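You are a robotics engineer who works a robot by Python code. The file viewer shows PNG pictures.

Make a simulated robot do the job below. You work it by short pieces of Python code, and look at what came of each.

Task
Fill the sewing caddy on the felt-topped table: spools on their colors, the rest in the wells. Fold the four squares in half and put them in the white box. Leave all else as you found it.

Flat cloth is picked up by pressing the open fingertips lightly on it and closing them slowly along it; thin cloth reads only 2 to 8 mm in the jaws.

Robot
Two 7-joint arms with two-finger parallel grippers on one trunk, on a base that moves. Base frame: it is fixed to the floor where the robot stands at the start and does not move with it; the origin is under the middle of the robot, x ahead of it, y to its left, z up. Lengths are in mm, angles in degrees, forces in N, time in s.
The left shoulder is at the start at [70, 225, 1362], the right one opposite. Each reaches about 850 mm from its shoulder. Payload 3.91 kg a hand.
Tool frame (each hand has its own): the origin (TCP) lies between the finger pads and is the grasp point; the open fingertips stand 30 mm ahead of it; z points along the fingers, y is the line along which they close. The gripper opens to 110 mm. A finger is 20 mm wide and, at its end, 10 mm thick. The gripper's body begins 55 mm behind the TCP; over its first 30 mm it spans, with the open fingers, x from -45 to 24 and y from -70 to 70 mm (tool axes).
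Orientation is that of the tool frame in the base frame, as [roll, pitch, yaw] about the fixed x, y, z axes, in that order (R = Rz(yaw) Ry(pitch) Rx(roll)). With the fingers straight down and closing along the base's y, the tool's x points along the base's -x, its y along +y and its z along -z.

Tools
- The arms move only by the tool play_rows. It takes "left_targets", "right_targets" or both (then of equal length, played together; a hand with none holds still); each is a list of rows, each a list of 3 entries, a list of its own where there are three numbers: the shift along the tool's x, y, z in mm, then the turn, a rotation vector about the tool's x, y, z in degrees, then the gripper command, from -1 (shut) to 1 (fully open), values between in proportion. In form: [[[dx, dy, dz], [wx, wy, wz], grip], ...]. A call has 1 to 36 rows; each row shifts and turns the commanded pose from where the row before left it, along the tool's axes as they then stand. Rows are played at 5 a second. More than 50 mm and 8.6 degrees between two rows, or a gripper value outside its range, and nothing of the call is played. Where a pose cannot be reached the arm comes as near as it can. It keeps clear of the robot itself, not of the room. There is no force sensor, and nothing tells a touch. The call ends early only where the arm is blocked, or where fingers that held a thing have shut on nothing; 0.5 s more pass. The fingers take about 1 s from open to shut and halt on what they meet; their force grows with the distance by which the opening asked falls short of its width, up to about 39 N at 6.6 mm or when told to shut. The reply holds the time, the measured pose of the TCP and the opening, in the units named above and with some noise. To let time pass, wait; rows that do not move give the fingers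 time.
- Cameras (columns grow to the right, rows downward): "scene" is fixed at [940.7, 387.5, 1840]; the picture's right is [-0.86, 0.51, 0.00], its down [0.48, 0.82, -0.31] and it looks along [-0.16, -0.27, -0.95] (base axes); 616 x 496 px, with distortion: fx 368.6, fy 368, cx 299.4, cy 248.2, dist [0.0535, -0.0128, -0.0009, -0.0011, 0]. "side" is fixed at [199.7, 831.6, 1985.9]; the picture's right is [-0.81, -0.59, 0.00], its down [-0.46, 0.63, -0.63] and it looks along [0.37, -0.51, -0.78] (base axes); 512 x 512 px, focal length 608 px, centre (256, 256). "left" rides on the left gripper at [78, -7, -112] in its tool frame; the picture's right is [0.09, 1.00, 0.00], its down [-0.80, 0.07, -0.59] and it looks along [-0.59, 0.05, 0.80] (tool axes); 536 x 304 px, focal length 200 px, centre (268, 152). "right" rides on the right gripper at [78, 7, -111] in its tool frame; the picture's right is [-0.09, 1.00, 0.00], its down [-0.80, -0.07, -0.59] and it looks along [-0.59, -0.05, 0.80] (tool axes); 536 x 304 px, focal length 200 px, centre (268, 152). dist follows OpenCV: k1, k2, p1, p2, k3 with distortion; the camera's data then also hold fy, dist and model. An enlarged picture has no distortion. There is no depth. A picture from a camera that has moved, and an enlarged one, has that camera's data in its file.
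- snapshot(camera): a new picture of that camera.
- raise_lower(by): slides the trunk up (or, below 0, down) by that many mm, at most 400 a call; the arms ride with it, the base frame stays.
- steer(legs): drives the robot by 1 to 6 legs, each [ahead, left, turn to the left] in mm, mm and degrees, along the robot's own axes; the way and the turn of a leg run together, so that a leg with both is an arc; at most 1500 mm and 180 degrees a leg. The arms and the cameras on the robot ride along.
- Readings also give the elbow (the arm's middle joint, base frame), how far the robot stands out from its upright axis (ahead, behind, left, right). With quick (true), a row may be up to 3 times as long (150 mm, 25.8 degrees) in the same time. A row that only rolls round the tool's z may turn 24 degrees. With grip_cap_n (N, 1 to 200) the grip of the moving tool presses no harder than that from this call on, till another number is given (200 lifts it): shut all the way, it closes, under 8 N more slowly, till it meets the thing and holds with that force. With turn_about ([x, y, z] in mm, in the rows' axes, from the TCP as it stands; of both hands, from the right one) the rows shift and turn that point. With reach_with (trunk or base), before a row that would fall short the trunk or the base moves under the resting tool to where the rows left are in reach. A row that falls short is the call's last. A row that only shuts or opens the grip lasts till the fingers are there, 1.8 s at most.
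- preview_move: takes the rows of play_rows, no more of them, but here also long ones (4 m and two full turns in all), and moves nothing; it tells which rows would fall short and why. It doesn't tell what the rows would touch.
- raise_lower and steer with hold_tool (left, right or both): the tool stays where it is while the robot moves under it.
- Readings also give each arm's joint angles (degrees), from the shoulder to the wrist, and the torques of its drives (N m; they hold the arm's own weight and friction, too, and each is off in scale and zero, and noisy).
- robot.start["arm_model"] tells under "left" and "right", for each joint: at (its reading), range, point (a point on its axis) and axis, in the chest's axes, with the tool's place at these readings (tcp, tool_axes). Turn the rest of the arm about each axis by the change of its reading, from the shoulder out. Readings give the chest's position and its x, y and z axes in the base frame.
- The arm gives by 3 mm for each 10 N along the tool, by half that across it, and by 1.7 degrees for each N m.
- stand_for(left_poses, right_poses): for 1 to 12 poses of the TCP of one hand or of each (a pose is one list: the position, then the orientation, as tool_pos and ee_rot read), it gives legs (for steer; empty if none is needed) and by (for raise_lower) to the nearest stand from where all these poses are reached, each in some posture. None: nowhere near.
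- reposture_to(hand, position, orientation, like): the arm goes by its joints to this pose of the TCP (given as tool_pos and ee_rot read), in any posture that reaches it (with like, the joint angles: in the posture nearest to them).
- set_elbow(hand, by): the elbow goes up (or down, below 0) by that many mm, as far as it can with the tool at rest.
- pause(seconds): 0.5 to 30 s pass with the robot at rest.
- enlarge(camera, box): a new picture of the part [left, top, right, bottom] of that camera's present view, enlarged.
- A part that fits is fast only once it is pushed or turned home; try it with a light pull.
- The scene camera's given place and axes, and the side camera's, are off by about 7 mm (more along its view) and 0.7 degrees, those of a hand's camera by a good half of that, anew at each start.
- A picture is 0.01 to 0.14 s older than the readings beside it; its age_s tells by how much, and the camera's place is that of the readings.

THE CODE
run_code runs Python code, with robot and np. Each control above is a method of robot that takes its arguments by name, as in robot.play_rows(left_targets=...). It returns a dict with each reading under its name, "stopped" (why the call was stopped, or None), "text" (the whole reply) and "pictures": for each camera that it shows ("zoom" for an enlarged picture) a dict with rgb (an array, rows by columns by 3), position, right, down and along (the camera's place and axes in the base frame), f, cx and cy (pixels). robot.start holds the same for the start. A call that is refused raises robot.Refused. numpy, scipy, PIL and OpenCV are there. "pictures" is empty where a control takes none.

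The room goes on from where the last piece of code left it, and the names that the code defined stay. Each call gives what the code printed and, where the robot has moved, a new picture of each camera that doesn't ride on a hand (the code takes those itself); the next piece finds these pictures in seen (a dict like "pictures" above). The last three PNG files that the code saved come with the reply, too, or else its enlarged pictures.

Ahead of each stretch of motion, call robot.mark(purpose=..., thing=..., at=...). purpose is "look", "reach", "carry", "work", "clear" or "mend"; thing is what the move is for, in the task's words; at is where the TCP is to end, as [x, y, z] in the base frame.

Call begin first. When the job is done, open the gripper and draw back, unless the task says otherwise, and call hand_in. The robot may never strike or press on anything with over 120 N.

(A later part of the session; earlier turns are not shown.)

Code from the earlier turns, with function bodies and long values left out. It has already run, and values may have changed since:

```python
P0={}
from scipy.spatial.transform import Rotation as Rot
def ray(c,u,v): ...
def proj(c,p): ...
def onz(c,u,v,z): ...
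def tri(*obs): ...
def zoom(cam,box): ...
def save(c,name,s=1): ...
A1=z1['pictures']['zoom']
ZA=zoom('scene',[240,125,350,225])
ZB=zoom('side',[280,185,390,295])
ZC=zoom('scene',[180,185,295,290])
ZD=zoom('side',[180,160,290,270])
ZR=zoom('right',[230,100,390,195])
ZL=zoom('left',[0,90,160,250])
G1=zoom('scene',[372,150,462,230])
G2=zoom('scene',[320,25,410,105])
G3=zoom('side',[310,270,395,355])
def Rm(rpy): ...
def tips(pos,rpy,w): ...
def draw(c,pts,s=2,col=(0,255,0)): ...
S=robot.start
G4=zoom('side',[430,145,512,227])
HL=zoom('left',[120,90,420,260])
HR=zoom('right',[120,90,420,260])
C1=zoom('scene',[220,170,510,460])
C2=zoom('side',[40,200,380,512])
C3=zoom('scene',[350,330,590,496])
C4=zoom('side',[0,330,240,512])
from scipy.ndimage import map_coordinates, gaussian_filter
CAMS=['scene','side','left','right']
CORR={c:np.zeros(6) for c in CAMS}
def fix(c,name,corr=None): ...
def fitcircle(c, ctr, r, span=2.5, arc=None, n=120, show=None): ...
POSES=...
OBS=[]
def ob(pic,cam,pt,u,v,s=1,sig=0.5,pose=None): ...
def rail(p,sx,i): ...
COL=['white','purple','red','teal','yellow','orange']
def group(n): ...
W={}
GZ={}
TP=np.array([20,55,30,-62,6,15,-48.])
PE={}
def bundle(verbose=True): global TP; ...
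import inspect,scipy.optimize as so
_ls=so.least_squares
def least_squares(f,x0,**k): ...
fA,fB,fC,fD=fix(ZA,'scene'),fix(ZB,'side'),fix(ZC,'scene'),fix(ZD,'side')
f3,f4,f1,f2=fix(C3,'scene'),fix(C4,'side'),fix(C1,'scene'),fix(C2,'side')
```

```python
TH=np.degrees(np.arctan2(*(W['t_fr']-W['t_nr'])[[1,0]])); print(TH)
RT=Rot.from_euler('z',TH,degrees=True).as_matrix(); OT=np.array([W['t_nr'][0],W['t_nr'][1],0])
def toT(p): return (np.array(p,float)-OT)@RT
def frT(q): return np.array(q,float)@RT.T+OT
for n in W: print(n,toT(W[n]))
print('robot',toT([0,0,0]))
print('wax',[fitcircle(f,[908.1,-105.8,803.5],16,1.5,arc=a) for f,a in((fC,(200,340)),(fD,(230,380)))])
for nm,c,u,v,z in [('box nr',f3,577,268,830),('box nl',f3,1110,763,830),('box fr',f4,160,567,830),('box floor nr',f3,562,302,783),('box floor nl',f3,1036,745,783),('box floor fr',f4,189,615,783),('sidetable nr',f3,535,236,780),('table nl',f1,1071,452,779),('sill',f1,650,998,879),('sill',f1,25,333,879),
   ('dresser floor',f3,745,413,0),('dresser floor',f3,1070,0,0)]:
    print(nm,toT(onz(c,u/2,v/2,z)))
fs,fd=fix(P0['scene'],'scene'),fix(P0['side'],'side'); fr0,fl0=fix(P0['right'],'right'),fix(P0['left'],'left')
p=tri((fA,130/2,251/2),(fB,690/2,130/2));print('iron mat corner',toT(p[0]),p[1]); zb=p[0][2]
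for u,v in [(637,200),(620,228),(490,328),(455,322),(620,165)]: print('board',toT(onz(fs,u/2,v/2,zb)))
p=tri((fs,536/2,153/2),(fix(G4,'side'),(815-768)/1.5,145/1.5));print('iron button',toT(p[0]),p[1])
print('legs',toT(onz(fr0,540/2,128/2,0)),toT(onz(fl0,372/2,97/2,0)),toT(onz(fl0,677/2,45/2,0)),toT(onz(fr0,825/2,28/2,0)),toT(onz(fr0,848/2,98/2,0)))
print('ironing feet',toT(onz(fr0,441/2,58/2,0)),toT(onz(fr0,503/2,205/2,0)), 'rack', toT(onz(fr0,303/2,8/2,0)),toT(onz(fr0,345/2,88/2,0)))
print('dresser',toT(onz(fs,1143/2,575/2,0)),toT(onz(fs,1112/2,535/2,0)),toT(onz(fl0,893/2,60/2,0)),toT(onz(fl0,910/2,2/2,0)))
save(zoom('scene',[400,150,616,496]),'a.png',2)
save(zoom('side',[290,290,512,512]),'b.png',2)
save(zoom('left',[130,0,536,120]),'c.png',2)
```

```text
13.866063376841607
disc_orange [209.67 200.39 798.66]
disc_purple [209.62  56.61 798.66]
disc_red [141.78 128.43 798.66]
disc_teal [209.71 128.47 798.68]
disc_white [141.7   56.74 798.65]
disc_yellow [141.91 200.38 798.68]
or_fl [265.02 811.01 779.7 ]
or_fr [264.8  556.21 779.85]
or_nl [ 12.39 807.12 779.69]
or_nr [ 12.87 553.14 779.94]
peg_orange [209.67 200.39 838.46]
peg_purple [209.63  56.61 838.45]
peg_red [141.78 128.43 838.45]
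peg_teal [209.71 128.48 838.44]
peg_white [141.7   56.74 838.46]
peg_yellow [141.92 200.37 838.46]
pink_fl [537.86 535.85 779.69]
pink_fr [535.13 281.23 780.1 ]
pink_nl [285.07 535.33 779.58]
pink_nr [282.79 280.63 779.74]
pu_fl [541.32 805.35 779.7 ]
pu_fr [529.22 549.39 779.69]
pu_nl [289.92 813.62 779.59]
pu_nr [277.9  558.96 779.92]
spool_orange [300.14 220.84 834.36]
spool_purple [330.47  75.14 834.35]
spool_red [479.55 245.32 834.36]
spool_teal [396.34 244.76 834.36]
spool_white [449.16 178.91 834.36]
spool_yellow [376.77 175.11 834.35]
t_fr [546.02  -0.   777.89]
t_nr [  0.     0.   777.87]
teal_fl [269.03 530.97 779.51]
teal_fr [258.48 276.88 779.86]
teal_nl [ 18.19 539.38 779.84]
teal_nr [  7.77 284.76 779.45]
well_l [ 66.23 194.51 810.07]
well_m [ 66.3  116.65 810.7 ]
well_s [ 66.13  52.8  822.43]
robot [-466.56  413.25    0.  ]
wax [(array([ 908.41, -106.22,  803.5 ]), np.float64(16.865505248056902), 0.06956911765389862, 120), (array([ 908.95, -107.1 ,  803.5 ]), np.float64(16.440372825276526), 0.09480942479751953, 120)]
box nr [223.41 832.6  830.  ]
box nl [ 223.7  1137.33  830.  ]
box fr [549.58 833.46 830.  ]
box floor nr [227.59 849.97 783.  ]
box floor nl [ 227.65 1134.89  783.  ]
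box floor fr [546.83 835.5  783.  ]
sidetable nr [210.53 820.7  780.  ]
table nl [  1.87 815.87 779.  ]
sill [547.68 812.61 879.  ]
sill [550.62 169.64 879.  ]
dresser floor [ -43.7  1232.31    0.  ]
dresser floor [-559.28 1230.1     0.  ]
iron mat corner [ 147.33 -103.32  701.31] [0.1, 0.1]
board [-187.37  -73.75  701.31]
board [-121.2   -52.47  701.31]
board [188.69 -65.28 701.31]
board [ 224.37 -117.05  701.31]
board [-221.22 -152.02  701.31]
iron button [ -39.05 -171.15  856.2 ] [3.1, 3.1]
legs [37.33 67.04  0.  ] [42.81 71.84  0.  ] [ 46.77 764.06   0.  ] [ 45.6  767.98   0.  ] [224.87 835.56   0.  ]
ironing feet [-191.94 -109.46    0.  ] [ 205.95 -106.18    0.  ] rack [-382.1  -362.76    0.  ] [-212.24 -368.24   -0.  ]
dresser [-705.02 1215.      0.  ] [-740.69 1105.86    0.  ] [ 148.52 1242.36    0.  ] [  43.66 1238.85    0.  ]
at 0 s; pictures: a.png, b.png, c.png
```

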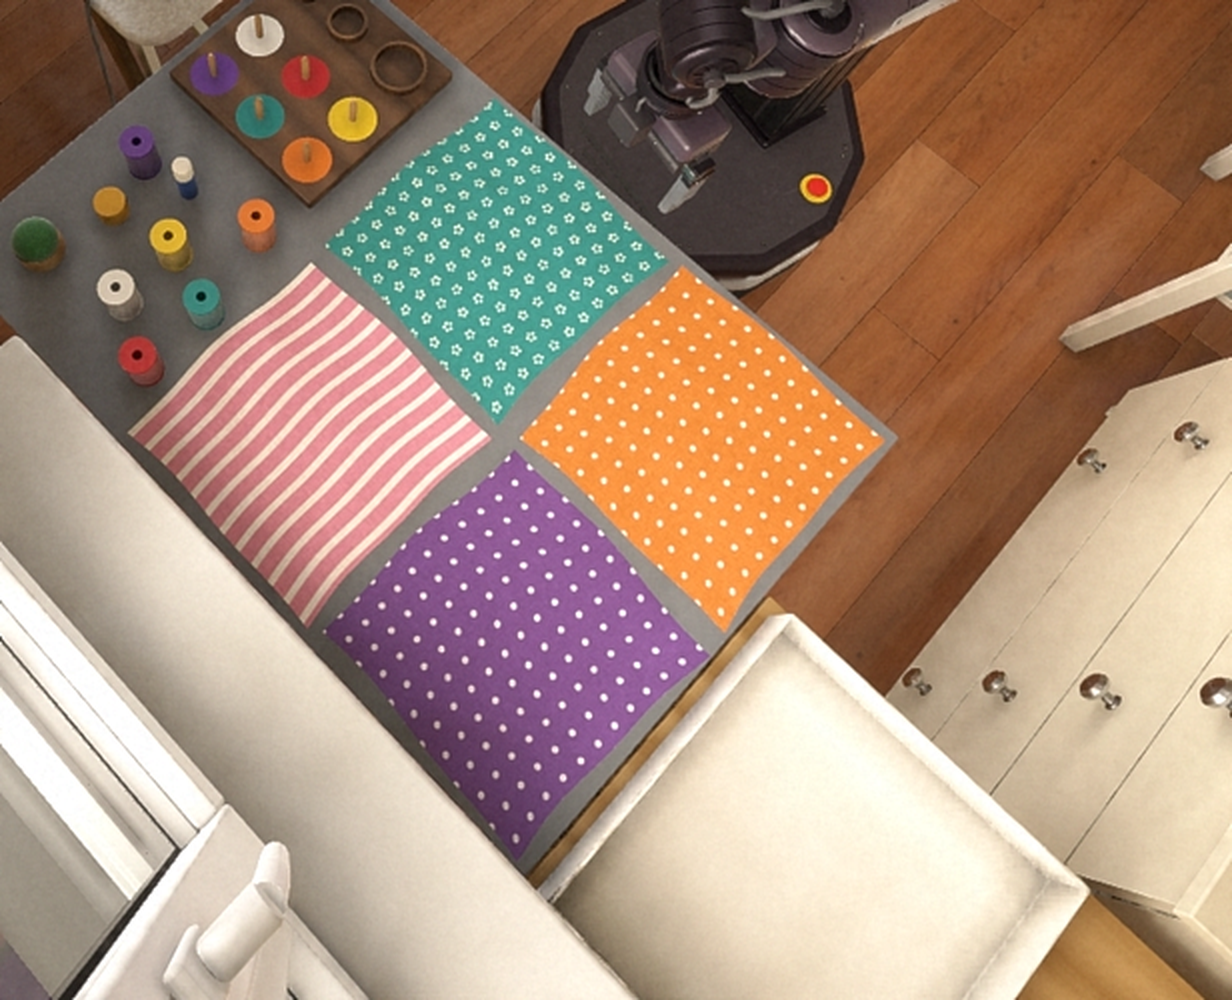

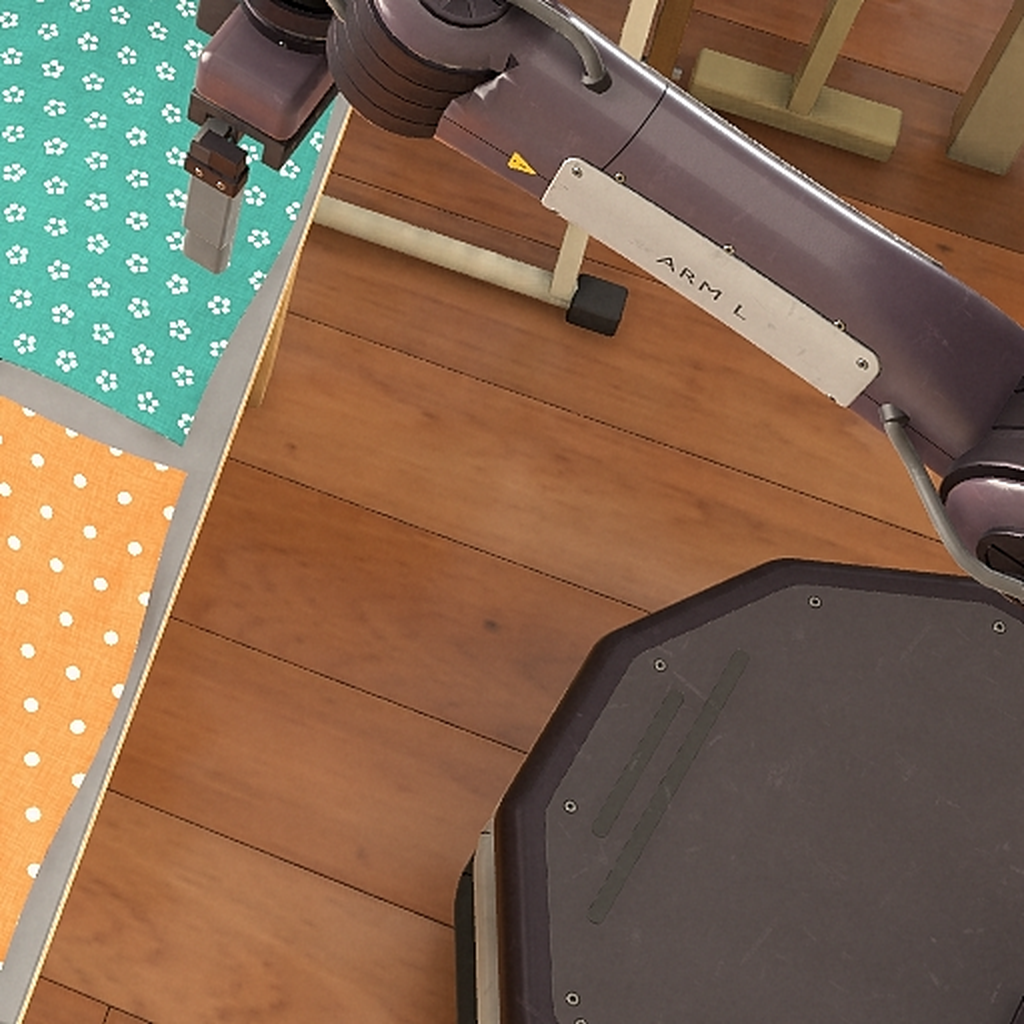

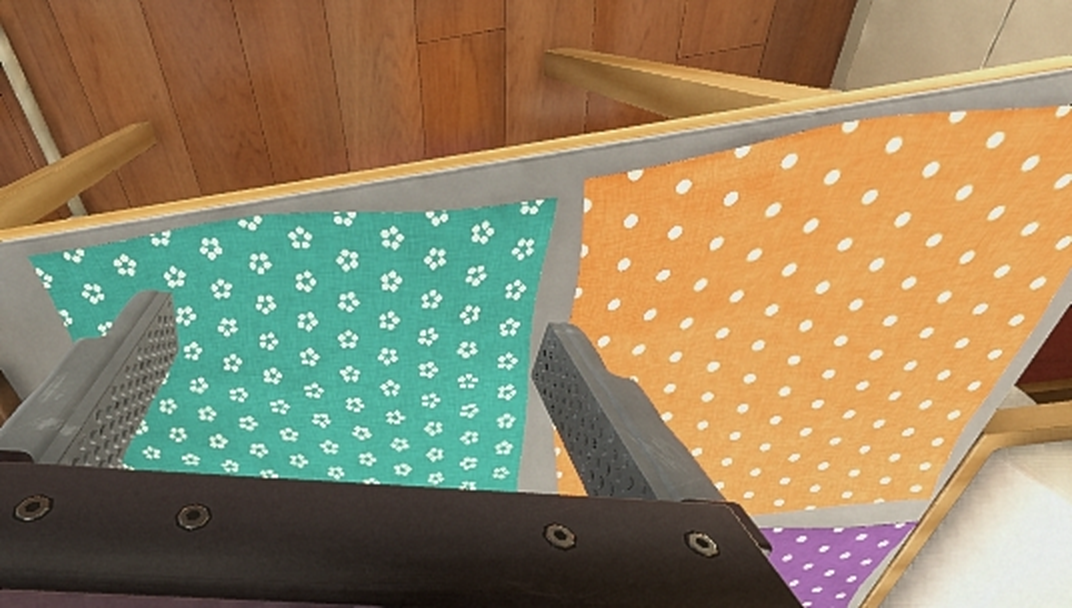

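```python
AM=S['arm_model']
def rodr(a,t):
    K=np.array([[0,-a[2],a[1]],[a[2],0,-a[0]],[-a[1],a[0],0]]);return np.eye(3)+np.sin(t)*K+(1-np.cos(t))*K@K
ARM={}
for h in AM:
    m=AM[h];ax=np.array(m['axis']);ax/=np.linalg.norm(ax,axis=1)[:,None]
    T=np.array(m['tool_axes']).T;U,_,Vt=np.linalg.svd(T)
    ARM[h]=dict(at=np.array(m['at']),ax=ax,pt=np.array(m['point']),tcp=np.array(m['tcp']),R=U@Vt,lo=np.array(m['range'])[:,0],hi=np.array(m['range'])[:,1])
def fk(h,q):
    m=ARM[h];R=np.eye(3);t=np.zeros(3);P=[];A=[]
    for i in range(7):
        P.append(R@m['pt'][i]+t);A.append(R@m['ax'][i])
        Ri=rodr(m['ax'][i],np.radians(q[i]-m['at'][i]));t=t+R@(m['pt'][i]-Ri@m['pt'][i]);R=R@Ri
    return R@m['tcp']+t,R@m['R'],np.array(P),np.array(A)
def ik(h,p,R,q0,it=60,marg=3,center=0.15):
    m=ARM[h];q=np.array(q0,float);mid=(m['lo']+m['hi'])/2;half=(m['hi']-m['lo'])/2
    for k in range(it):
        pp,RR,P,A=fk(h,q);e=np.concatenate([(p-pp)/200,Rot.from_matrix(R@RR.T).as_rotvec()])
        J=np.vstack([np.cross(A,pp-P).T/200,A.T])
        Ji=J.T@np.linalg.inv(J@J.T+2e-3*np.eye(6))
        x=(q-mid)/half; g=-center*x**3*(1 if k<it-12 else 0)
        dq=Ji@e+(np.eye(7)-np.linalg.pinv(J)@J)@g
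        n=np.abs(dq).max()
        if n>.35: dq*=.35/n
        q=np.clip(q+np.degrees(dq),m['lo']+marg,m['hi']-marg)
    pp,RR,P,A=fk(h,q)
    return q,np.linalg.norm(p-pp)+200*np.linalg.norm(Rot.from_matrix(R@RR.T).as_rotvec()),P
def Rz(a): return Rot.from_euler('z',a,degrees=True).as_matrix()
def Ry(a): return Rot.from_euler('y',a,degrees=True).as_matrix()
RD=np.diag([-1.,1,-1])
def tochest(stand,pT,RTool):
    u,v,hd,z=stand;Rb=Rz(hd)
    return Rb.T@(np.array(pT,float)-[u,v,z])-[4.7,-1.2,0],Rb.T@RTool
def margin(h,q): return np.minimum(q-ARM[h]['lo'],ARM[h]['hi']-q)
ITEM={k:toT(W['spool_'+k]) for k in COL};ITEM['glue']=toT([829,-85.2,843]);ITEM['wax']=toT([908.1,-105.8,804.8]);ITEM['cushion']=toT([993.3,-107.5,803.3])
print(ITEM)
qR=np.array(S['right_joint angles']);qL=np.array(S['left_joint angles'])
for stand in [(-170,400,0,1300),(-170,400,-14,1300),(-150,400,0,1362),(-200,400,0,1250),(-150,420,0,1280)]:
    print(stand)
    for p in [(472,71,815),(480,245,830),(210,57,900),(142,57,845),(66,53,900),(66,195,830),(142,200,900)]:
        q,e,P=ik('right',*tochest(stand,p,RD),qR)
        print('  ',p,q.round(0),round(e,1),(Rz(stand[2])@P[3]+[stand[0],stand[1],stand[3]]).round(0))
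print(robot.stand_for(right_poses=[list(frT(p))+[180,0,180+TH-360] for p in [(472,71,815),(480,245,830),(66,53,900),(66,195,830)]]))
for z in (800,900,1000): print('dresser top corner',toT(onz(fs,563,460,z)))
```

```text
{'white': array([449.16, 178.91, 834.36]), 'purple': array([330.47,  75.14, 834.35]), 'red': array([479.55, 245.32, 834.36]), 'teal': array([396.34, 244.76, 834.36]), 'yellow': array([376.77, 175.11, 834.35]), 'orange': array([300.14, 220.84, 834.36]), 'glue': array([317.87, 131.86, 843.  ]), 'wax': array([389.73,  92.9 , 804.8 ]), 'cushion': array([472.04,  70.83, 803.3 ])}
(-170, 400, 0, 1300)
   (472, 71, 815) [  70.    8. -144.   11.  -32.   54.  137.] 106.1 [ 170.  145. 1183.]
   (480, 245, 830) [  73.   -7. -144.   14.  -38.   52.  149.] 122.1 [ 174.  226. 1201.]
   (210, 57, 900) [ 58.  73. -80. 109. -73. -15. 122.] 0.0 [ -13. -106. 1249.]
   (142, 57, 845) [ 36.  78. -72. 114. -61. -22. 118.] 0.0 [ -53. -114. 1241.]
   (66, 53, 900) [ 32.  96. -72. 133. -56. -21. 121.] 0.0 [-107. -124. 1316.]
   (66, 195, 830) [ 29.  61. -75. 125. -69. -44. 141.] 0.0 [ -23.  -78. 1163.]
   (142, 200, 900) [ 64.  58. -92. 125. -77. -25. 155.] 0.0 [  54.  -67. 1223.]
(-170, 400, -14, 1300)
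   (472, 71, 815) [  73.   -7. -144.    5.   -4.   65.  165.] 302.6 [ 122.  145. 1200.]
   (480, 245, 830) [  77.  -14. -144.   21.    6.   57.  169.] 309.2 [ 129.  179. 1222.]
   (210, 57, 900) [ 73.  51. -93.  97. -75. -13. 121.] 0.0 [ -24.  -93. 1239.]
   (142, 57, 845) [ 54.  58. -83. 104. -70. -23. 117.] 0.0 [ -80. -105. 1200.]
   (66, 53, 900) [ 54.  73. -82. 124. -73. -22. 123.] 0.0 [-145. -128. 1243.]
   (66, 195, 830) [ 47.  45. -88. 117. -75. -39. 141.] 0.0 [ -49.  -67. 1148.]
   (142, 200, 900) [  74.   38. -100.  114.  -77.  -20.  151.] 0.0 [  30.  -55. 1230.]
(-150, 400, 0, 1362)
   (472, 71, 815) [  62.    9. -144.    6.   -9.   56.  160.] 186.3 [ 172.  140. 1210.]
   (480, 245, 830) [  66.   -7. -144.   10.  -22.   53.  164.] 190.4 [ 180.  225. 1229.]
   (210, 57, 900) [ 43.  71. -74. 105. -64. -20. 117.] 0.0 [  -2. -102. 1283.]
   (142, 57, 845) [ 24.  74. -69. 107. -51. -26. 110.] 0.0 [ -37. -107. 1273.]
   (66, 53, 900) [ 22.  91. -74. 126. -43. -27. 113.] 0.0 [ -74. -124. 1351.]
   (66, 195, 830) [  9.  58. -64. 116. -53. -50. 120.] 0.0 [ -49.  -70. 1193.]
   (142, 200, 900) [ 42.  57. -80. 118. -72. -36. 144.] 0.0 [  40.  -64. 1232.]
(-200, 400, 0, 1250)
   (472, 71, 815) [  75.    8. -144.   10.  -24.   63.  147.] 178.6 [ 150.  145. 1159.]
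   (480, 245, 830) [  79.   -7. -144.   14.  -30.   62.  158.] 196.1 [ 153.  227. 1179.]
   (210, 57, 900) [ 73.  71. -87. 107. -79.  -9. 125.] 0.0 [ -25. -102. 1219.]
   (142, 57, 845) [ 51.  78. -76. 115. -70. -17. 123.] 0.0 [ -71. -114. 1205.]
   (66, 53, 900) [ 42.  96. -66. 135. -69. -13. 127.] 0.0 [-138. -124. 1266.]
   (66, 195, 830) [ 51.  62. -87. 129. -76. -33. 153.] 0.0 [  -9.  -78. 1152.]
   (142, 200, 900) [ 80.  57. -98. 126. -80. -14. 158.] 0.0 [  44.  -63. 1218.]
(-150, 420, 0, 1280)
   (472, 71, 815) [  74.   15. -132.   20.  -54.   35.  112.] 0.0 [ 195.  131. 1190.]
   (480, 245, 830) [  76.    1. -122.   20.  -64.   24.  119.] 0.0 [ 204.  210. 1197.]
   (210, 57, 900) [ 57.  80. -77. 113. -74. -13. 121.] 0.0 [ -21.  -96. 1245.]
   (142, 57, 845) [ 36.  86. -72. 119. -59. -20. 117.] 0.0 [ -55. -102. 1251.]
   (66, 53, 900) [ 32. 105. -73. 136. -52. -17. 118.] 0.0 [-112.  -98. 1336.]
   (66, 195, 830) [ 28.  69. -74. 131. -67. -43. 140.] 0.0 [ -21.  -77. 1172.]
   (142, 200, 900) [ 65.  64. -92. 131. -78. -24. 155.] 0.0 [  49.  -66. 1219.]
{'stopped': None, 'text': 'legs: [[450.0, 150.0, 0.0]]\nby: -100.0', 'legs': [[450.0, 150.0, 0.0]], 'by': -100.0, 'pictures': {}}
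dresser top corner [ 222.65 1146.97  800.  ]
dresser top corner [ 253.12 1090.8   900.  ]
dresser top corner [ 283.59 1034.63 1000.  ]
at 0 s; pictures: scene, side
```

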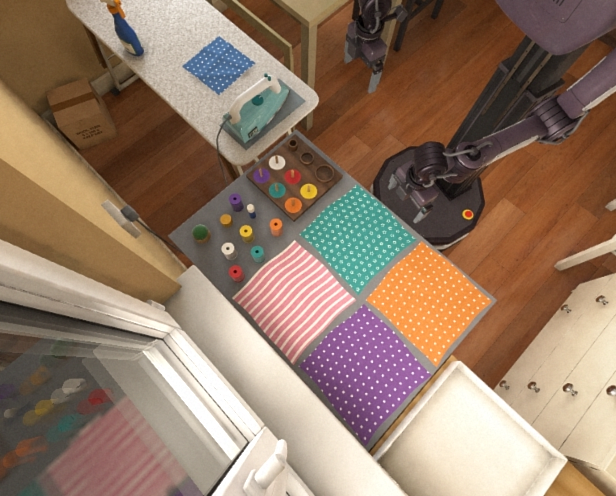

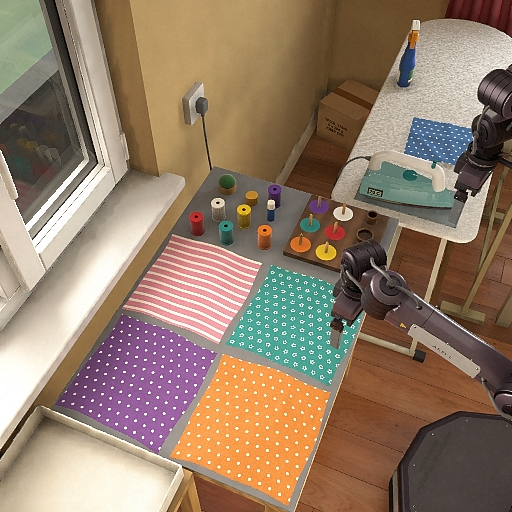

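```python
ZZ=zoom('scene',[366,0,616,260]);save(ZZ,'a.png',2)
def ik(h,p,R,q0,marg=4,w=0.02,qref=None):
    m=ARM[h];mid=(m['lo']+m['hi'])/2;half=(m['hi']-m['lo'])/2
    def f(q):
        pp,RR,P,A=fk(h,q)
        return np.concatenate([(p-pp)/10,20*Rot.from_matrix(R@RR.T).as_rotvec(),w*10*((q-mid)/half)**3,w*(q-(q0 if qref is None else qref))/30])
    s=_ls(f,np.clip(q0,m['lo']+marg+.1,m['hi']-marg-.1),bounds=(m['lo']+marg,m['hi']-marg),xtol=1e-4,ftol=1e-5)
    q=s.x;pp,RR,P,A=fk(h,q)
    return q,np.linalg.norm(p-pp)+200*np.linalg.norm(Rot.from_matrix(R@RR.T).as_rotvec()),P
for stand in [(-150,420,0,1260),(-120,420,0,1280),(-90,420,0,1280),(-120,420,-14,1260)]:
    print(stand)
    for p in [(472,71,815),(480,245,830),(210,57,900),(142,57,845),(66,53,900),(66,195,830),(142,200,900)]:
        q,e,P=ik('right',*tochest(stand,p,RD),qR)
        print('  ',p,q.round(0),round(e,1),(Rz(stand[2])@P[3]+[stand[0],stand[1],stand[3]]).round(0))
```

```text
(-150, 420, 0, 1260)
   (472, 71, 815) [  78.   19. -126.   25.  -59.   29.  108.] 0.1 [ 196.  115. 1188.]
   (480, 245, 830) [  79.    5. -118.   28.  -65.   20.  120.] 0.1 [ 209.  189. 1195.]
   (210, 57, 900) [ 79.  81. -98. 116. -74.  -9. 123.] 0.0 [ -20.  -97. 1246.]
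   (142, 57, 845) [ 47.  88. -81. 121. -61. -18. 119.] 0.0 [ -60. -103. 1242.]
   (66, 53, 900) [ 38. 108. -74. 139. -56. -15. 119.] 0.0 [-125.  -95. 1323.]
   (66, 195, 830) [ 49.  70. -94. 135. -66. -39. 147.] 0.1 [   6.  -79. 1180.]
   (142, 200, 900) [  88.   63. -113.  135.  -73.  -17.  159.] 0.1 [  67.  -63. 1249.]
(-120, 420, 0, 1280)
   (472, 71, 815) [  73.   28. -106.   36.  -64.   10.  102.] 0.0 [ 205.   70. 1198.]
   (480, 245, 830) [  75.   14. -104.   41.  -68.    4.  120.] 0.0 [ 231.  143. 1202.]
   (210, 57, 900) [ 65.  85. -89. 119. -70. -13. 122.] 0.0 [ -12. -101. 1261.]
   (142, 57, 845) [ 39.  90. -80. 123. -54. -21. 116.] 0.0 [ -40. -104. 1269.]
   (66, 53, 900) [ 39. 110. -84. 140. -48. -19. 113.] 0.0 [-106.  -92. 1348.]
   (66, 195, 830) [ 31.  72. -84. 135. -60. -46. 139.] 0.1 [   5.  -83. 1186.]
   (142, 200, 900) [  78.   65. -109.  137.  -72.  -25.  158.] 0.1 [  83.  -69. 1246.]
(-90, 420, 0, 1280)
   (472, 71, 815) [  73.   38. -102.   52.  -64.    3.  106.] 0.0 [ 213.   29. 1204.]
   (480, 245, 830) [  76.   21. -104.   56.  -67.   -0.  126.] 0.0 [ 253.  106. 1207.]
   (210, 57, 900) [ 52.  90. -79. 124. -68. -15. 122.] 0.0 [  -5. -104. 1271.]
   (142, 57, 845) [ 35.  94. -81. 127. -49. -22. 114.] 0.0 [ -24. -104. 1286.]
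   (66, 53, 900) [ 106.  134. -132.  140.  -79.  -30.   98.] 0.8 [-209.  -31. 1212.]
   (66, 195, 830) [ 20.  75. -78. 137. -54. -50. 133.] 0.1 [  12.  -88. 1191.]
   (142, 200, 900) [ 53.  69. -85. 140. -80. -31. 158.] 3.4 [  78.  -76. 1206.]
(-120, 420, -14, 1260)
   (472, 71, 815) [  76.   -2. -143.   15.  -52.   42.  116.] 9.3 [ 173.  140. 1172.]
   (480, 245, 830) [  77.  -18. -143.   17.  -56.   40.  130.] 7.8 [ 178.  221. 1184.]
   (210, 57, 900) [  93.   60. -113.  112.  -70.   -6.  126.] 0.0 [ -12.  -97. 1262.]
   (142, 57, 845) [  71.   70. -101.  118.  -67.  -19.  120.] 0.0 [ -69. -108. 1218.]
   (66, 53, 900) [ 58.  88. -83. 136. -73. -18. 121.] 0.1 [-157. -110. 1247.]
   (66, 195, 830) [  66.   53. -109.  132.  -69.  -36.  150.] 0.1 [   5.  -77. 1175.]
   (142, 200, 900) [  93.   43. -117.  130.  -69.  -14.  160.] 0.1 [  67.  -56. 1265.]
at 0 s; pictures: a.png
```

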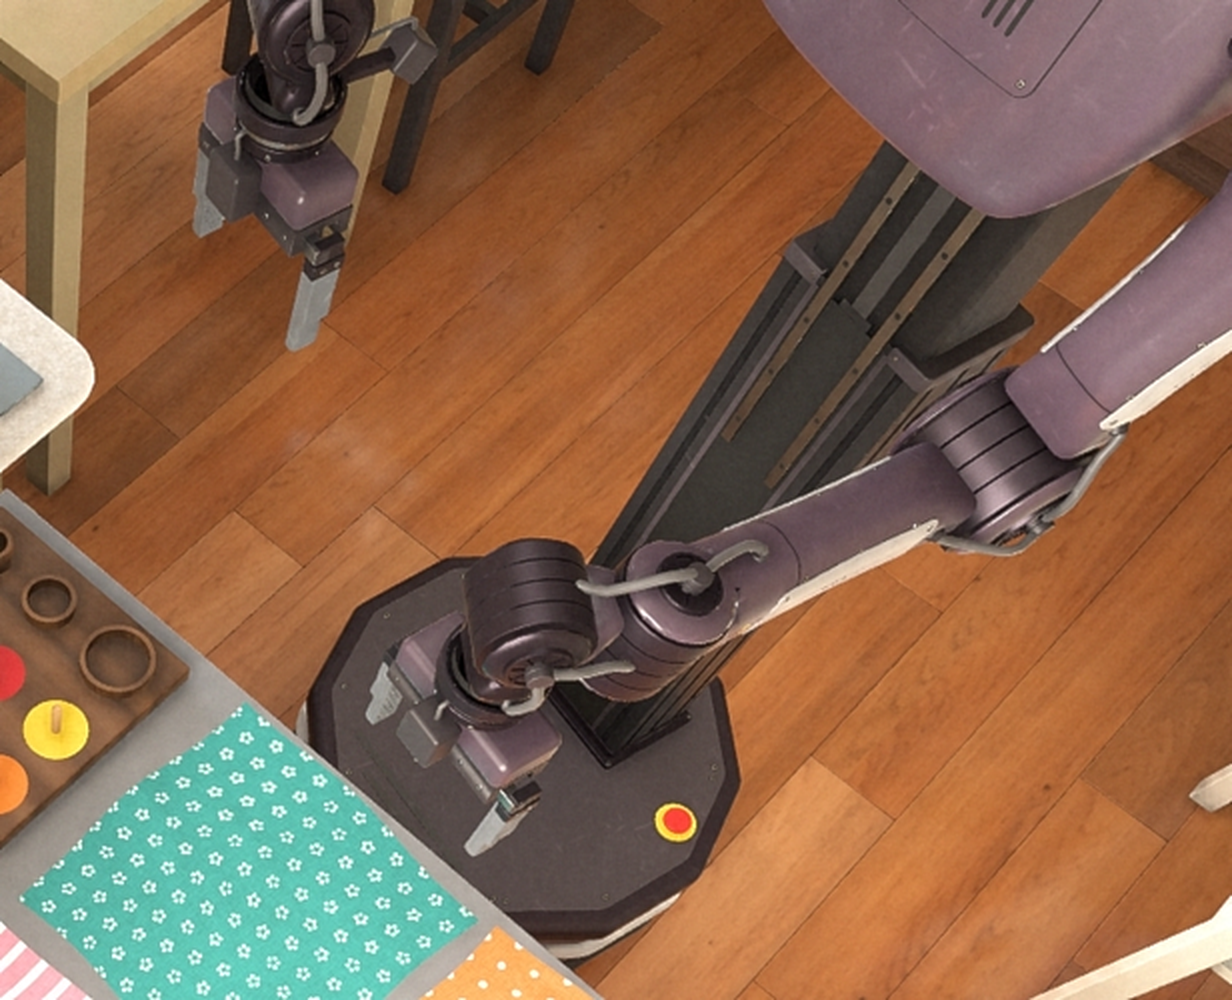

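```python
fz=fix(ZZ,'scene')
for z in (150,200,250): print(z,onz(fz,610/2,766/2,z),onz(fz,690/2,715/2,z),[onz(fz,u/2,v/2,z).round(0)[:2] for u,v in[(305,690),(355,605),(445,558),(720,675),(742,778),(700,875),(618,932),(505,935)]],onz(fz,577/2,958/2,60))
def RH(h,tilt=0,yaw=0): # camera outward, closing along u; tilt>0: fingers point away from the robot
    return Rz(yaw)@Ry(-tilt)@Rz(-90 if h=='left' else 90)@RD
def tcp_from_tip(tip,R): return np.array(tip,float)-30*R[:,2]
CL={'teal':(138,408),'or':(139,682),'pink':(410,408),'pu':(410,682)}
sep=80
def clothposes(c,h):
    s=sep if h=='left' else -sep
    return [((c[0],c[1]+s,779),RH(h)),((c[0],c[1]+s,950),RH(h,15))]
def boxposes(h):
    s=sep if h=='left' else -sep
    return [((430,985+s,950),RH(h,30)),((430,985+s,880),RH(h,35)),((330,985+s,800),RH(h,35))]
qLm=np.array([60,50,100,90,65,-10,-30.]);qRm=np.array([60,50,-100,90,-65,-10,30.])
def test(stand,PP,show=False):
    out=[]
    for h,q0 in(('left',qLm),('right',qRm)):
        for tip,R in PP(h):
            q,e,P=ik(h,*tochest(stand,tcp_from_tip(tip,R),R),q0);out.append((round(float(e)),int(q[3])))
            if show: print(h,tip,q.round(0),round(e,1),(Rz(stand[2])@P[3]+[stand[0],stand[1],stand[3]]).round(0))
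    return out
for stand in [(-130,420,0,1280),(-130,500,10,1280),(-130,480,25,1250),(-200,580,15,1250),(-220,640,20,1230),(-270,760,10,1230),(-240,900,0,1250)]:
    print(stand,np.hypot(stand[0]-45,stand[1]-765).round(0))
    for k,c in CL.items(): print('  ',k,test(stand,lambda h:clothposes(c,h)))
    print('   box',test(stand,boxposes))
```

```text
150 [-127.48   66.16  150.  ] [-261.99   61.42  150.  ] [array([ 146., -225.]), array([  16., -296.]), array([-130., -294.]), array([-333.,   36.]), array([-262.,  166.]), array([-130.,  243.]), array([  5., 250.]), array([127., 182.])] [ 22.45 243.86  60.  ]
200 [-95.85  75.72 200.  ] [-226.36   71.13  200.  ] [array([ 169., -207.]), array([  44., -276.]), array([ -98., -274.]), array([-295.,   46.]), array([-226.,  173.]), array([-98., 247.]), array([ 32., 254.]), array([151., 188.])] [ 22.45 243.86  60.  ]
250 [-64.21  85.29 250.  ] [-190.73   80.84  250.  ] [array([ 193., -189.]), array([  71., -256.]), array([ -66., -253.]), array([-258.,   57.]), array([-190.,  179.]), array([-67., 251.]), array([ 60., 258.]), array([175., 194.])] [ 22.45 243.86  60.  ]
(-130, 420, 0, 1280) 387.0
   teal [(223, 111), (221, 139), (0, 115), (29, 139)]
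   or [(0, 119), (40, 139), (4, 65), (41, 99)]
   pink [(56, 18), (155, 30), (0, 57), (0, 95)]
   pu [(0, 63), (0, 100), (67, 35), (23, 46)]
   box [(0, 48), (0, 42), (0, 53), (274, 58), (275, 55), (264, 57)]
(-130, 500, 10, 1280) 318.0
   teal [(251, 6), (339, 139), (0, 125), (110, 139)]
   or [(95, 112), (84, 139), (0, 94), (0, 119)]
   pink [(111, 6), (172, 6), (0, 75), (0, 108)]
   pu [(15, 52), (85, 77), (0, 33), (0, 79)]
   box [(0, 63), (0, 59), (0, 69), (132, 51), (132, 47), (128, 51)]
(-130, 480, 25, 1250) 334.0
   teal [(292, 6), (381, 139), (0, 137), (175, 139)]
   or [(151, 99), (126, 139), (0, 107), (0, 127)]
   pink [(236, 6), (266, 6), (0, 93), (0, 121)]
   pu [(0, 10), (84, 9), (0, 65), (0, 95)]
   box [(0, 35), (0, 35), (0, 57), (56, 41), (56, 36), (61, 43)]
(-200, 580, 15, 1250) 307.0
   teal [(288, 6), (453, 139), (0, 124), (75, 139)]
   or [(188, 79), (187, 139), (0, 108), (0, 134)]
   pink [(251, 6), (261, 6), (0, 64), (0, 96)]
   pu [(15, 12), (59, 8), (0, 44), (0, 83)]
   box [(0, 54), (0, 54), (0, 73), (42, 39), (40, 35), (26, 41)]
(-220, 640, 20, 1230) 293.0
   teal [(370, 6), (542, 139), (0, 124), (43, 139)]
   or [(182, 6), (277, 139), (0, 119), (26, 139)]
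   pink [(373, 6), (379, 6), (0, 61), (0, 91)]
   pu [(100, 6), (92, 6), (0, 58), (0, 91)]
   box [(0, 51), (0, 53), (3, 75), (0, 43), (0, 42), (0, 56)]
(-270, 760, 10, 1230) 315.0
   teal [(402, 6), (621, 139), (0, 99), (0, 124)]
   or [(176, 6), (352, 139), (0, 112), (0, 139)]
   pink [(403, 6), (397, 6), (17, 10), (0, 54)]
   pu [(127, 6), (104, 6), (0, 26), (0, 72)]
   box [(10, 60), (14, 60), (47, 76), (0, 43), (0, 44), (0, 63)]
(-240, 900, 0, 1250) 315.0
   teal [(462, 6), (705, 139), (0, 72), (0, 101)]
   or [(226, 6), (429, 139), (0, 107), (0, 134)]
   pink [(436, 6), (431, 6), (78, 7), (0, 20)]
   pu [(144, 6), (144, 6), (2, 15), (0, 68)]
   box [(82, 68), (87, 68), (117, 85), (0, 62), (0, 64), (0, 81)]
at 0 s; pictures: none, as the robot has not moved
```

```python
LAST=dict(S)
def upd(r):
    LAST.update({k:v for k,v in r.items() if k not in('pictures',)}); return r
def pose(h): return np.array(LAST[h+'_tool_pos'],float),Rm(LAST[h+'_ee_rot'])
def baseT():
    x,y,a=LAST['robot x, y, heading'];p=toT([x,y,0]);return np.array([p[0],p[1],a-TH])
def leg_to(goal,frm=None):
    b=baseT() if frm is None else np.array(frm,float);d=np.array([goal[0]-b[0],goal[1]-b[1],0.]);t=goal[2]-b[2]
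    d=Rz(-(b[2]+t/2))@d/np.sinc(np.radians(t/2)/np.pi)
    return [round(float(d[0]),1),round(float(d[1]),1),round(float(t),2)]
def brief(r=None):
    print('t',LAST['t'],'stopped',LAST.get('stopped'),'base',baseT().round(1),'chest z',LAST['chest position'][2])
    for h in('left','right'):
        p,R=pose(h);print(' ',h,toT(p).round(1),'rpyT',Rot.from_matrix(RT.T@R).as_euler('xyz',degrees=True).round(1),'w',LAST[h+'_width'],'q',LAST[h+'_joint angles'])
gp=frT([*ITEM['orange'][:2],820])
robot.mark(purpose='reach',thing='orange spool',at=[float(v) for v in gp])
lg=leg_to((-135,420,0));print(lg)
r=upd(robot.steer(legs=[lg]));print(r['text']);brief()
if not r['stopped']:
    r=upd(robot.raise_lower(by=-95,hold_tool='left'));print(r['text']);brief()
```

```text
[328.2, 45.8, 13.77]
t: 3.1
left_tool_pos: [732.8, 341.9, 921.6]
left_ee_rot: [179.9, -0.1, -166.2]
left_width: 110.0
left_joint angles: [3.6, -5.3, -2.4, 96.9, -26.6, -101.7, 28.8]
left_joint torques: [7.31, -2.02, -0.59, 7.88, 0.01, 0.0, -0.13]
left_elbow: [380.0, 303.0, 1065.0]
right_tool_pos: [752.7, -22.0, 1029.5]
right_ee_rot: [179.9, -0.2, -166.2]
right_width: 110.0
right_joint angles: [95.3, 53.0, -110.0, 119.1, -74.5, -4.8, 154.9]
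right_joint torques: [13.59, -0.09, 8.24, 0.25, 0.03, -0.06, 0.1]
right_elbow: [688.0, -291.0, 1373.0]
trunk travel left (down, up): [-857.0, 83.0]
robot x, y, heading: [321.7, 83.9, 14.1]
stands out: [510.0, 260.0, 280.0, 530.0]
chest position: [327.3, 86.4, 1362.0]
chest axes: [[0.9709, 0.2394, -0.0042], [-0.2394, 0.9709, 0.0007], [0.0043, 0.0003, 1.0]]
t 3.1 stopped None base [-134.1  417.6    0.2] chest z 1362.0
  left [326.8 569.6 921.6] rpyT [179.9  -0.1 179.9] w 110.0 q [3.6, -5.3, -2.4, 96.9, -26.6, -101.7, 28.8]
  right [ 258.9  211.5 1029.5] rpyT [179.9  -0.2 179.9] w 110.0 q [95.3, 53.0, -110.0, 119.1, -74.5, -4.8, 154.9]
t: 3.8
left_tool_pos: [732.5, 341.8, 922.2]
left_ee_rot: [179.9, -0.1, -166.2]
left_width: 110.0
left_joint angles: [3.6, -5.3, -2.4, 96.9, -26.6, -101.8, 28.8]
left_joint torques: [7.8, -2.54, -0.66, 7.91, 0.05, 0.07, -0.11]
left_elbow: [380.0, 303.0, 1065.0]
left hand out of reach, approached as far as the arm can: row 1
right_tool_pos: [752.6, -22.6, 1027.7]
right_ee_rot: [179.9, -0.2, -166.2]
right_width: 110.0
right_joint angles: [95.0, 53.0, -110.1, 118.9, -74.3, -5.1, 154.7]
right_joint torques: [13.15, -1.29, 7.99, 0.04, 0.14, -0.03, 0.05]
right_elbow: [688.0, -291.0, 1372.0]
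trunk travel left (down, up): [-855.0, 85.0]
robot x, y, heading: [321.8, 83.9, 14.0]
stands out: [510.0, 260.0, 280.0, 530.0]
chest position: [326.7, 86.1, 1362.1]
chest axes: [[0.9709, 0.2393, -0.0037], [-0.2393, 0.9709, 0.0008], [0.0038, 0.0001, 1.0]]
t 3.8 stopped None base [-134.   417.6    0.1] chest z 1362.1
  left [326.5 569.5 922.2] rpyT [179.9  -0.1 179.9] w 110.0 q [3.6, -5.3, -2.4, 96.9, -26.6, -101.8, 28.8]
  right [ 258.7  210.9 1027.7] rpyT [179.9  -0.2 179.9] w 110.0 q [95.0, 53.0, -110.1, 118.9, -74.3, -5.1, 154.7]
at 4 s; pictures: scene, side
```

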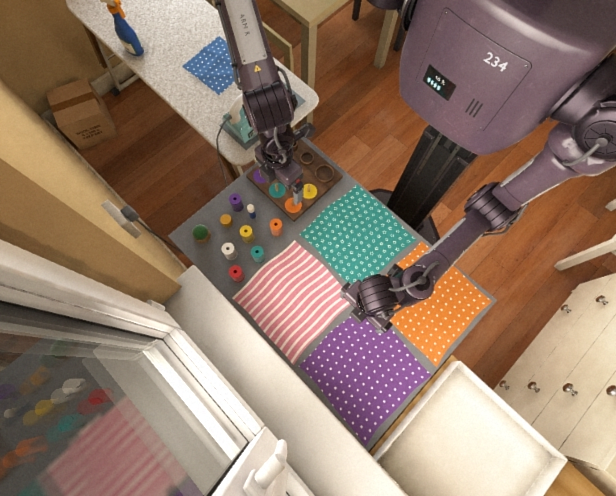

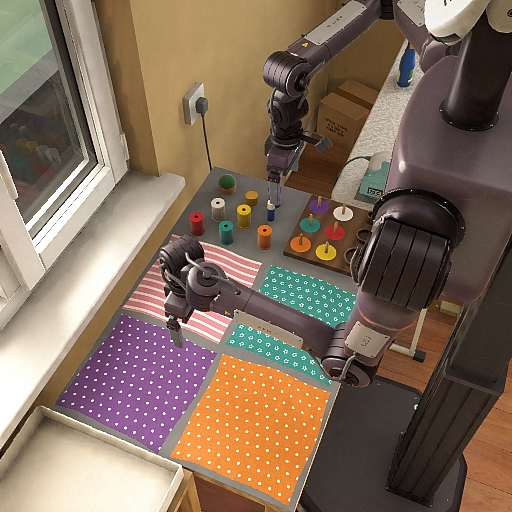

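```python
print(robot.preview_move(left_targets=[[[0,0,-100],[0,0,0],1]])['text'])
print(robot.preview_move(left_targets=[[[100,50,-100],[0,0,0],1]])['text'])
H1=zoom('right',[150,40,400,190]); G5=zoom('scene',[245,135,325,215]); G6=zoom('side',[240,120,340,220])
POSES['R1']=(*pose('right'),110.)
save(H1,'a.png',2);save(G5,'b.png',2);save(G6,'c.png',2)
h1=fix(H1,'right')
for n in W:
    uv=proj(h1,W[n])*2
    if 0<uv[0]<1072 and 0<uv[1]<608: print(n,uv)
```

```text
left hand would fall short: row 1 (row 1: the arm would meet the robot's body; short by 100.0 mm and 0.0 degrees; another posture of the arm reaches the last pose; with reach_with the robot looks for a place from which the rows are in reach)
left hand would fall short: row 1 (row 1: the arm would meet the robot's body; short by 150.0 mm and 0.0 degrees; another posture of the arm reaches the last pose; with reach_with the robot looks for a place from which the rows are in reach)
peg_purple [28.69 14.57]
pink_fr [667.44 565.64]
pink_nr [682.31 134.09]
spool_orange [548.78 234.21]
spool_purple [203.14 334.48]
spool_red [616.91 566.37]
spool_teal [613.98 434.01]
spool_white [481.89 530.86]
spool_yellow [455.85 409.45]
t_fr [219.41 604.46]
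teal_fr [675.34  72.89]
at 4 s; pictures: scene, side, a.png, b.png, c.png
```

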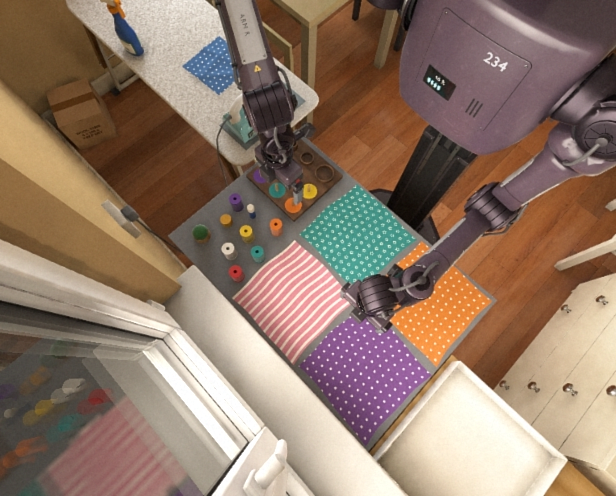

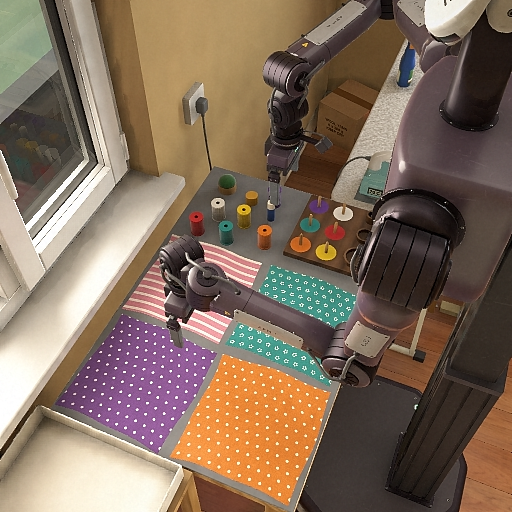

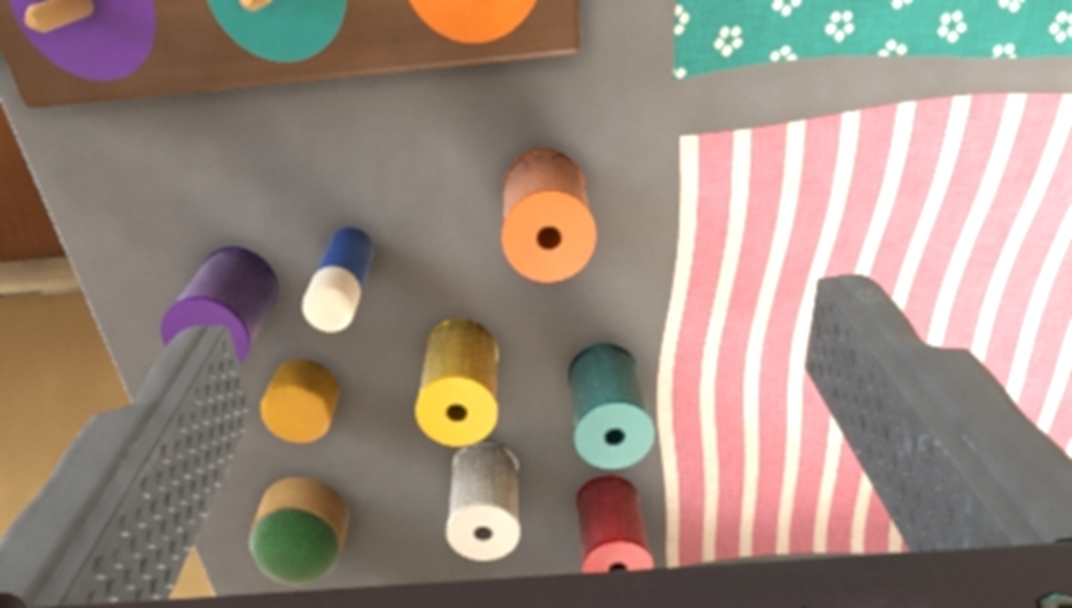

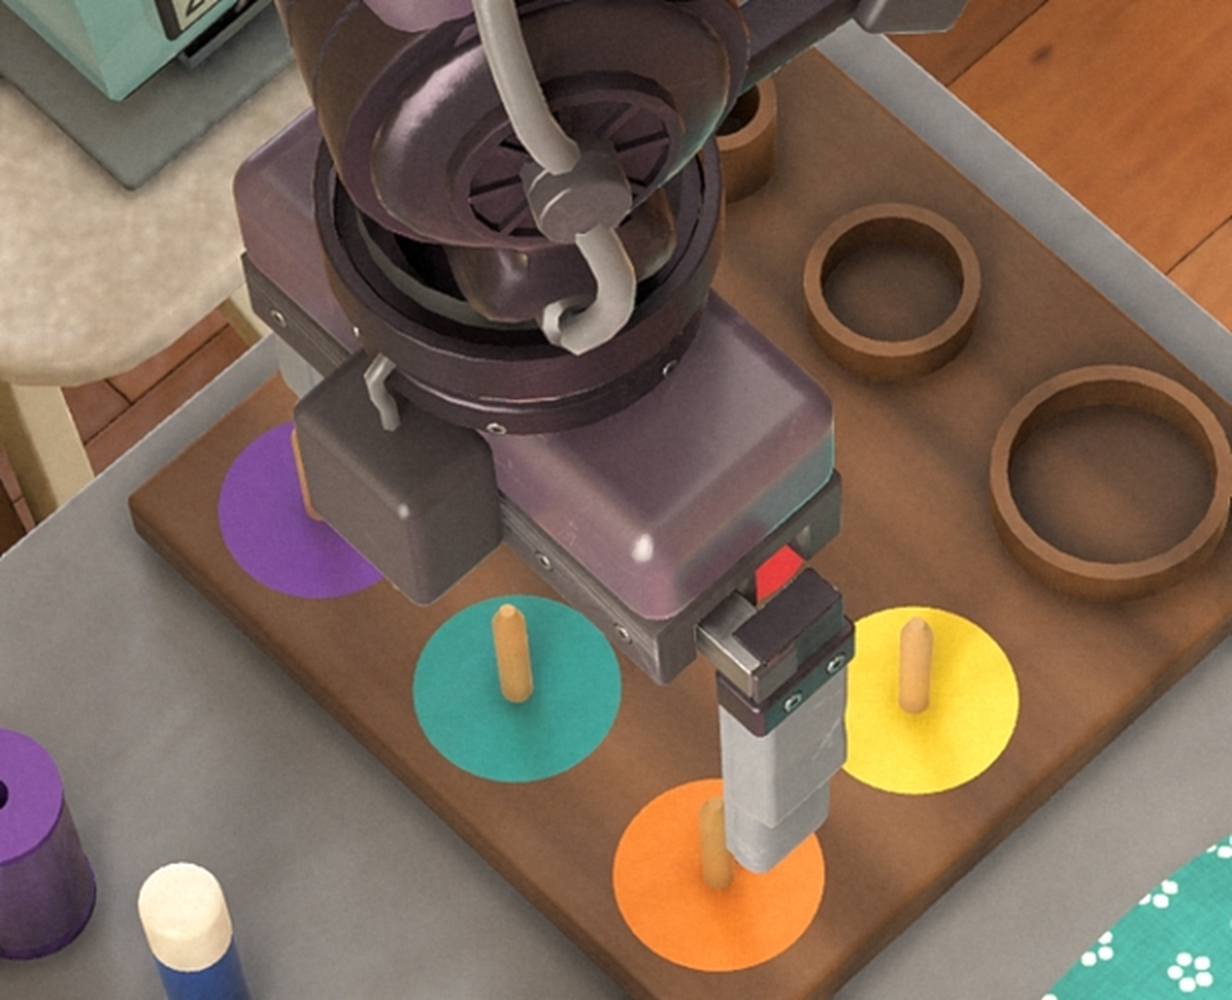

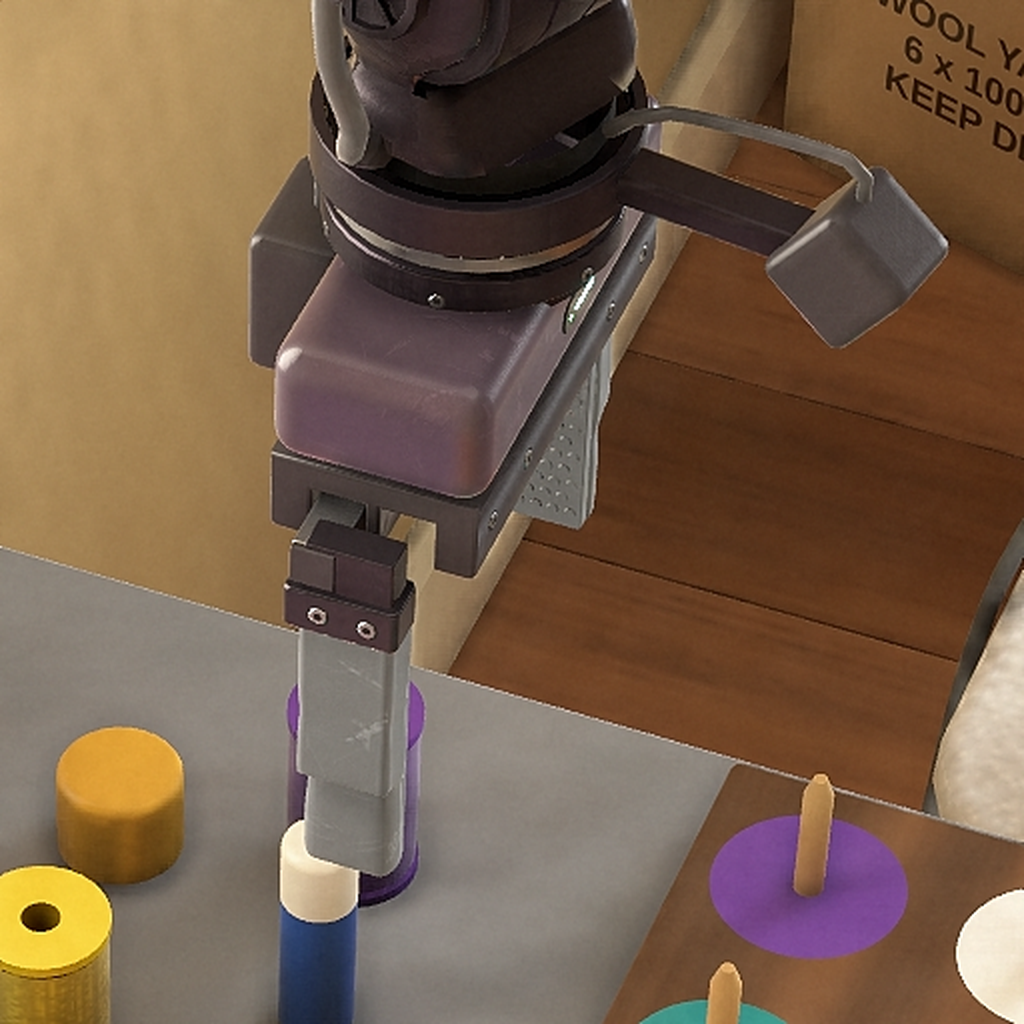

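```python
for d in ([0,0,-20],[0,30,0],[-30,0,0],[30,0,0],[0,0,20],[0,50,-20],[-30,100,-100],[0,150,-100]):
    print(d,robot.preview_move(left_targets=[[d,[0,0,0],1]])['text'][:150])
for k,uv in dict(orange=(548.5,237.5),yellow=(456.5,412.5),teal=(614.5,436.5),white=(483,533.5)).items(): ob(H1,'right','spool_'+k,*uv,2,.4,'R1')
ob(H1,'right','pink_nr',680,136,2,1,'R1');ob(H1,'right','teal_fr',674,80,2,1,'R1');ob(H1,'right','peg_purple',29,17,2,1,'R1')
for i,uv in zip((0,2,3),[(279,318),(544,560),(624,634)]): ob(G5,'scene',rail('R1',-1,i),*uv,2,0.4)
ob(G5,'scene',('fs','R1',-1,1),793,703,2,.4);ob(G5,'scene',('fs','R1',1,1),836,664,2,.4)
ob(G6,'side',('fs','R1',-1,1),317.5,616,2,.4);ob(G6,'side',('fs','R1',1,1),365.5,630,2,.4)
for i,uv in zip((0,1,2,3),[(645,252),(612,310),(529,457),(494,518)]): ob(G6,'side',rail('R1',1,i),*uv,2,0.6)
ob(G6,'side',('tip','R1',1,1),0,0,2,1); OBS.pop()
s=bundle(False);print(PE,{k:toT(W['spool_'+k]) for k in COL})
```

```text
[0, 0, -20] left hand would fall short: row 1 (row 1: the arm would meet the robot's body; short by 20.0 mm and 0.0 degrees; another posture of the arm reaches th
[0, 30, 0] every row is in reach
[-30, 0, 0] every row is in reach
[30, 0, 0] every row is in reach
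[0, 0, 20] every row is in reach
[0, 50, -20] left hand would fall short: row 1 (row 1: the arm would meet the robot's body; short by 36.0 mm and 0.0 degrees; another posture of the arm reaches th
[-30, 100, -100] left hand would fall short: row 1 (row 1: the arm would meet the robot's body; short by 145.0 mm and 0.0 degrees; another posture of the arm reaches t
[0, 150, -100] left hand would fall short: row 1 (row 1: the arm would meet the robot's body; short by 180.0 mm and 0.0 degrees; another posture of the arm reaches t
rms 0.4529548074110085
{'scene': array([ 1.33,  1.85,  3.29,  0.59, -0.1 ,  0.23]), 'side': array([-1.13, -0.97,  9.54,  0.26, -0.33, -0.4 ]), 'left': array([-0.23, -2.78,  0.39,  0.09,  0.62,  0.17]), 'right': array([-2.83, -0.77,  3.73, -0.03,  0.06,  0.04])} [ 23.08  45.8   25.12 -62.62   5.54  16.65 -47.36] {'cloth': np.float64(779.3988757183057), 'disc': np.float64(798.4660877390862), 'peg': np.float64(838.3028451872923), 'spool': np.float64(834.2052190468705), 'table': np.float64(777.5461350480963)}
{'L0': array([ 0.09, -0.12,  0.08,  0.03,  0.02,  0.02]), 'R0': array([ 0.28,  0.11, -0.1 ,  0.01, -0.01, -0.01]), 'R1': array([-0.41, -0.  ,  0.06, -0.  ,  0.04, -0.05])} {'white': array([450.01, 179.05, 834.22]), 'purple': array([331.22,  75.07, 834.2 ]), 'red': array([480.39, 245.48, 834.2 ]), 'teal': array([397.09, 244.91, 834.21]), 'yellow': array([377.55, 175.16, 834.21]), 'orange': array([300.79, 220.86, 834.2 ])}
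at 4 s; pictures: scene, side
```

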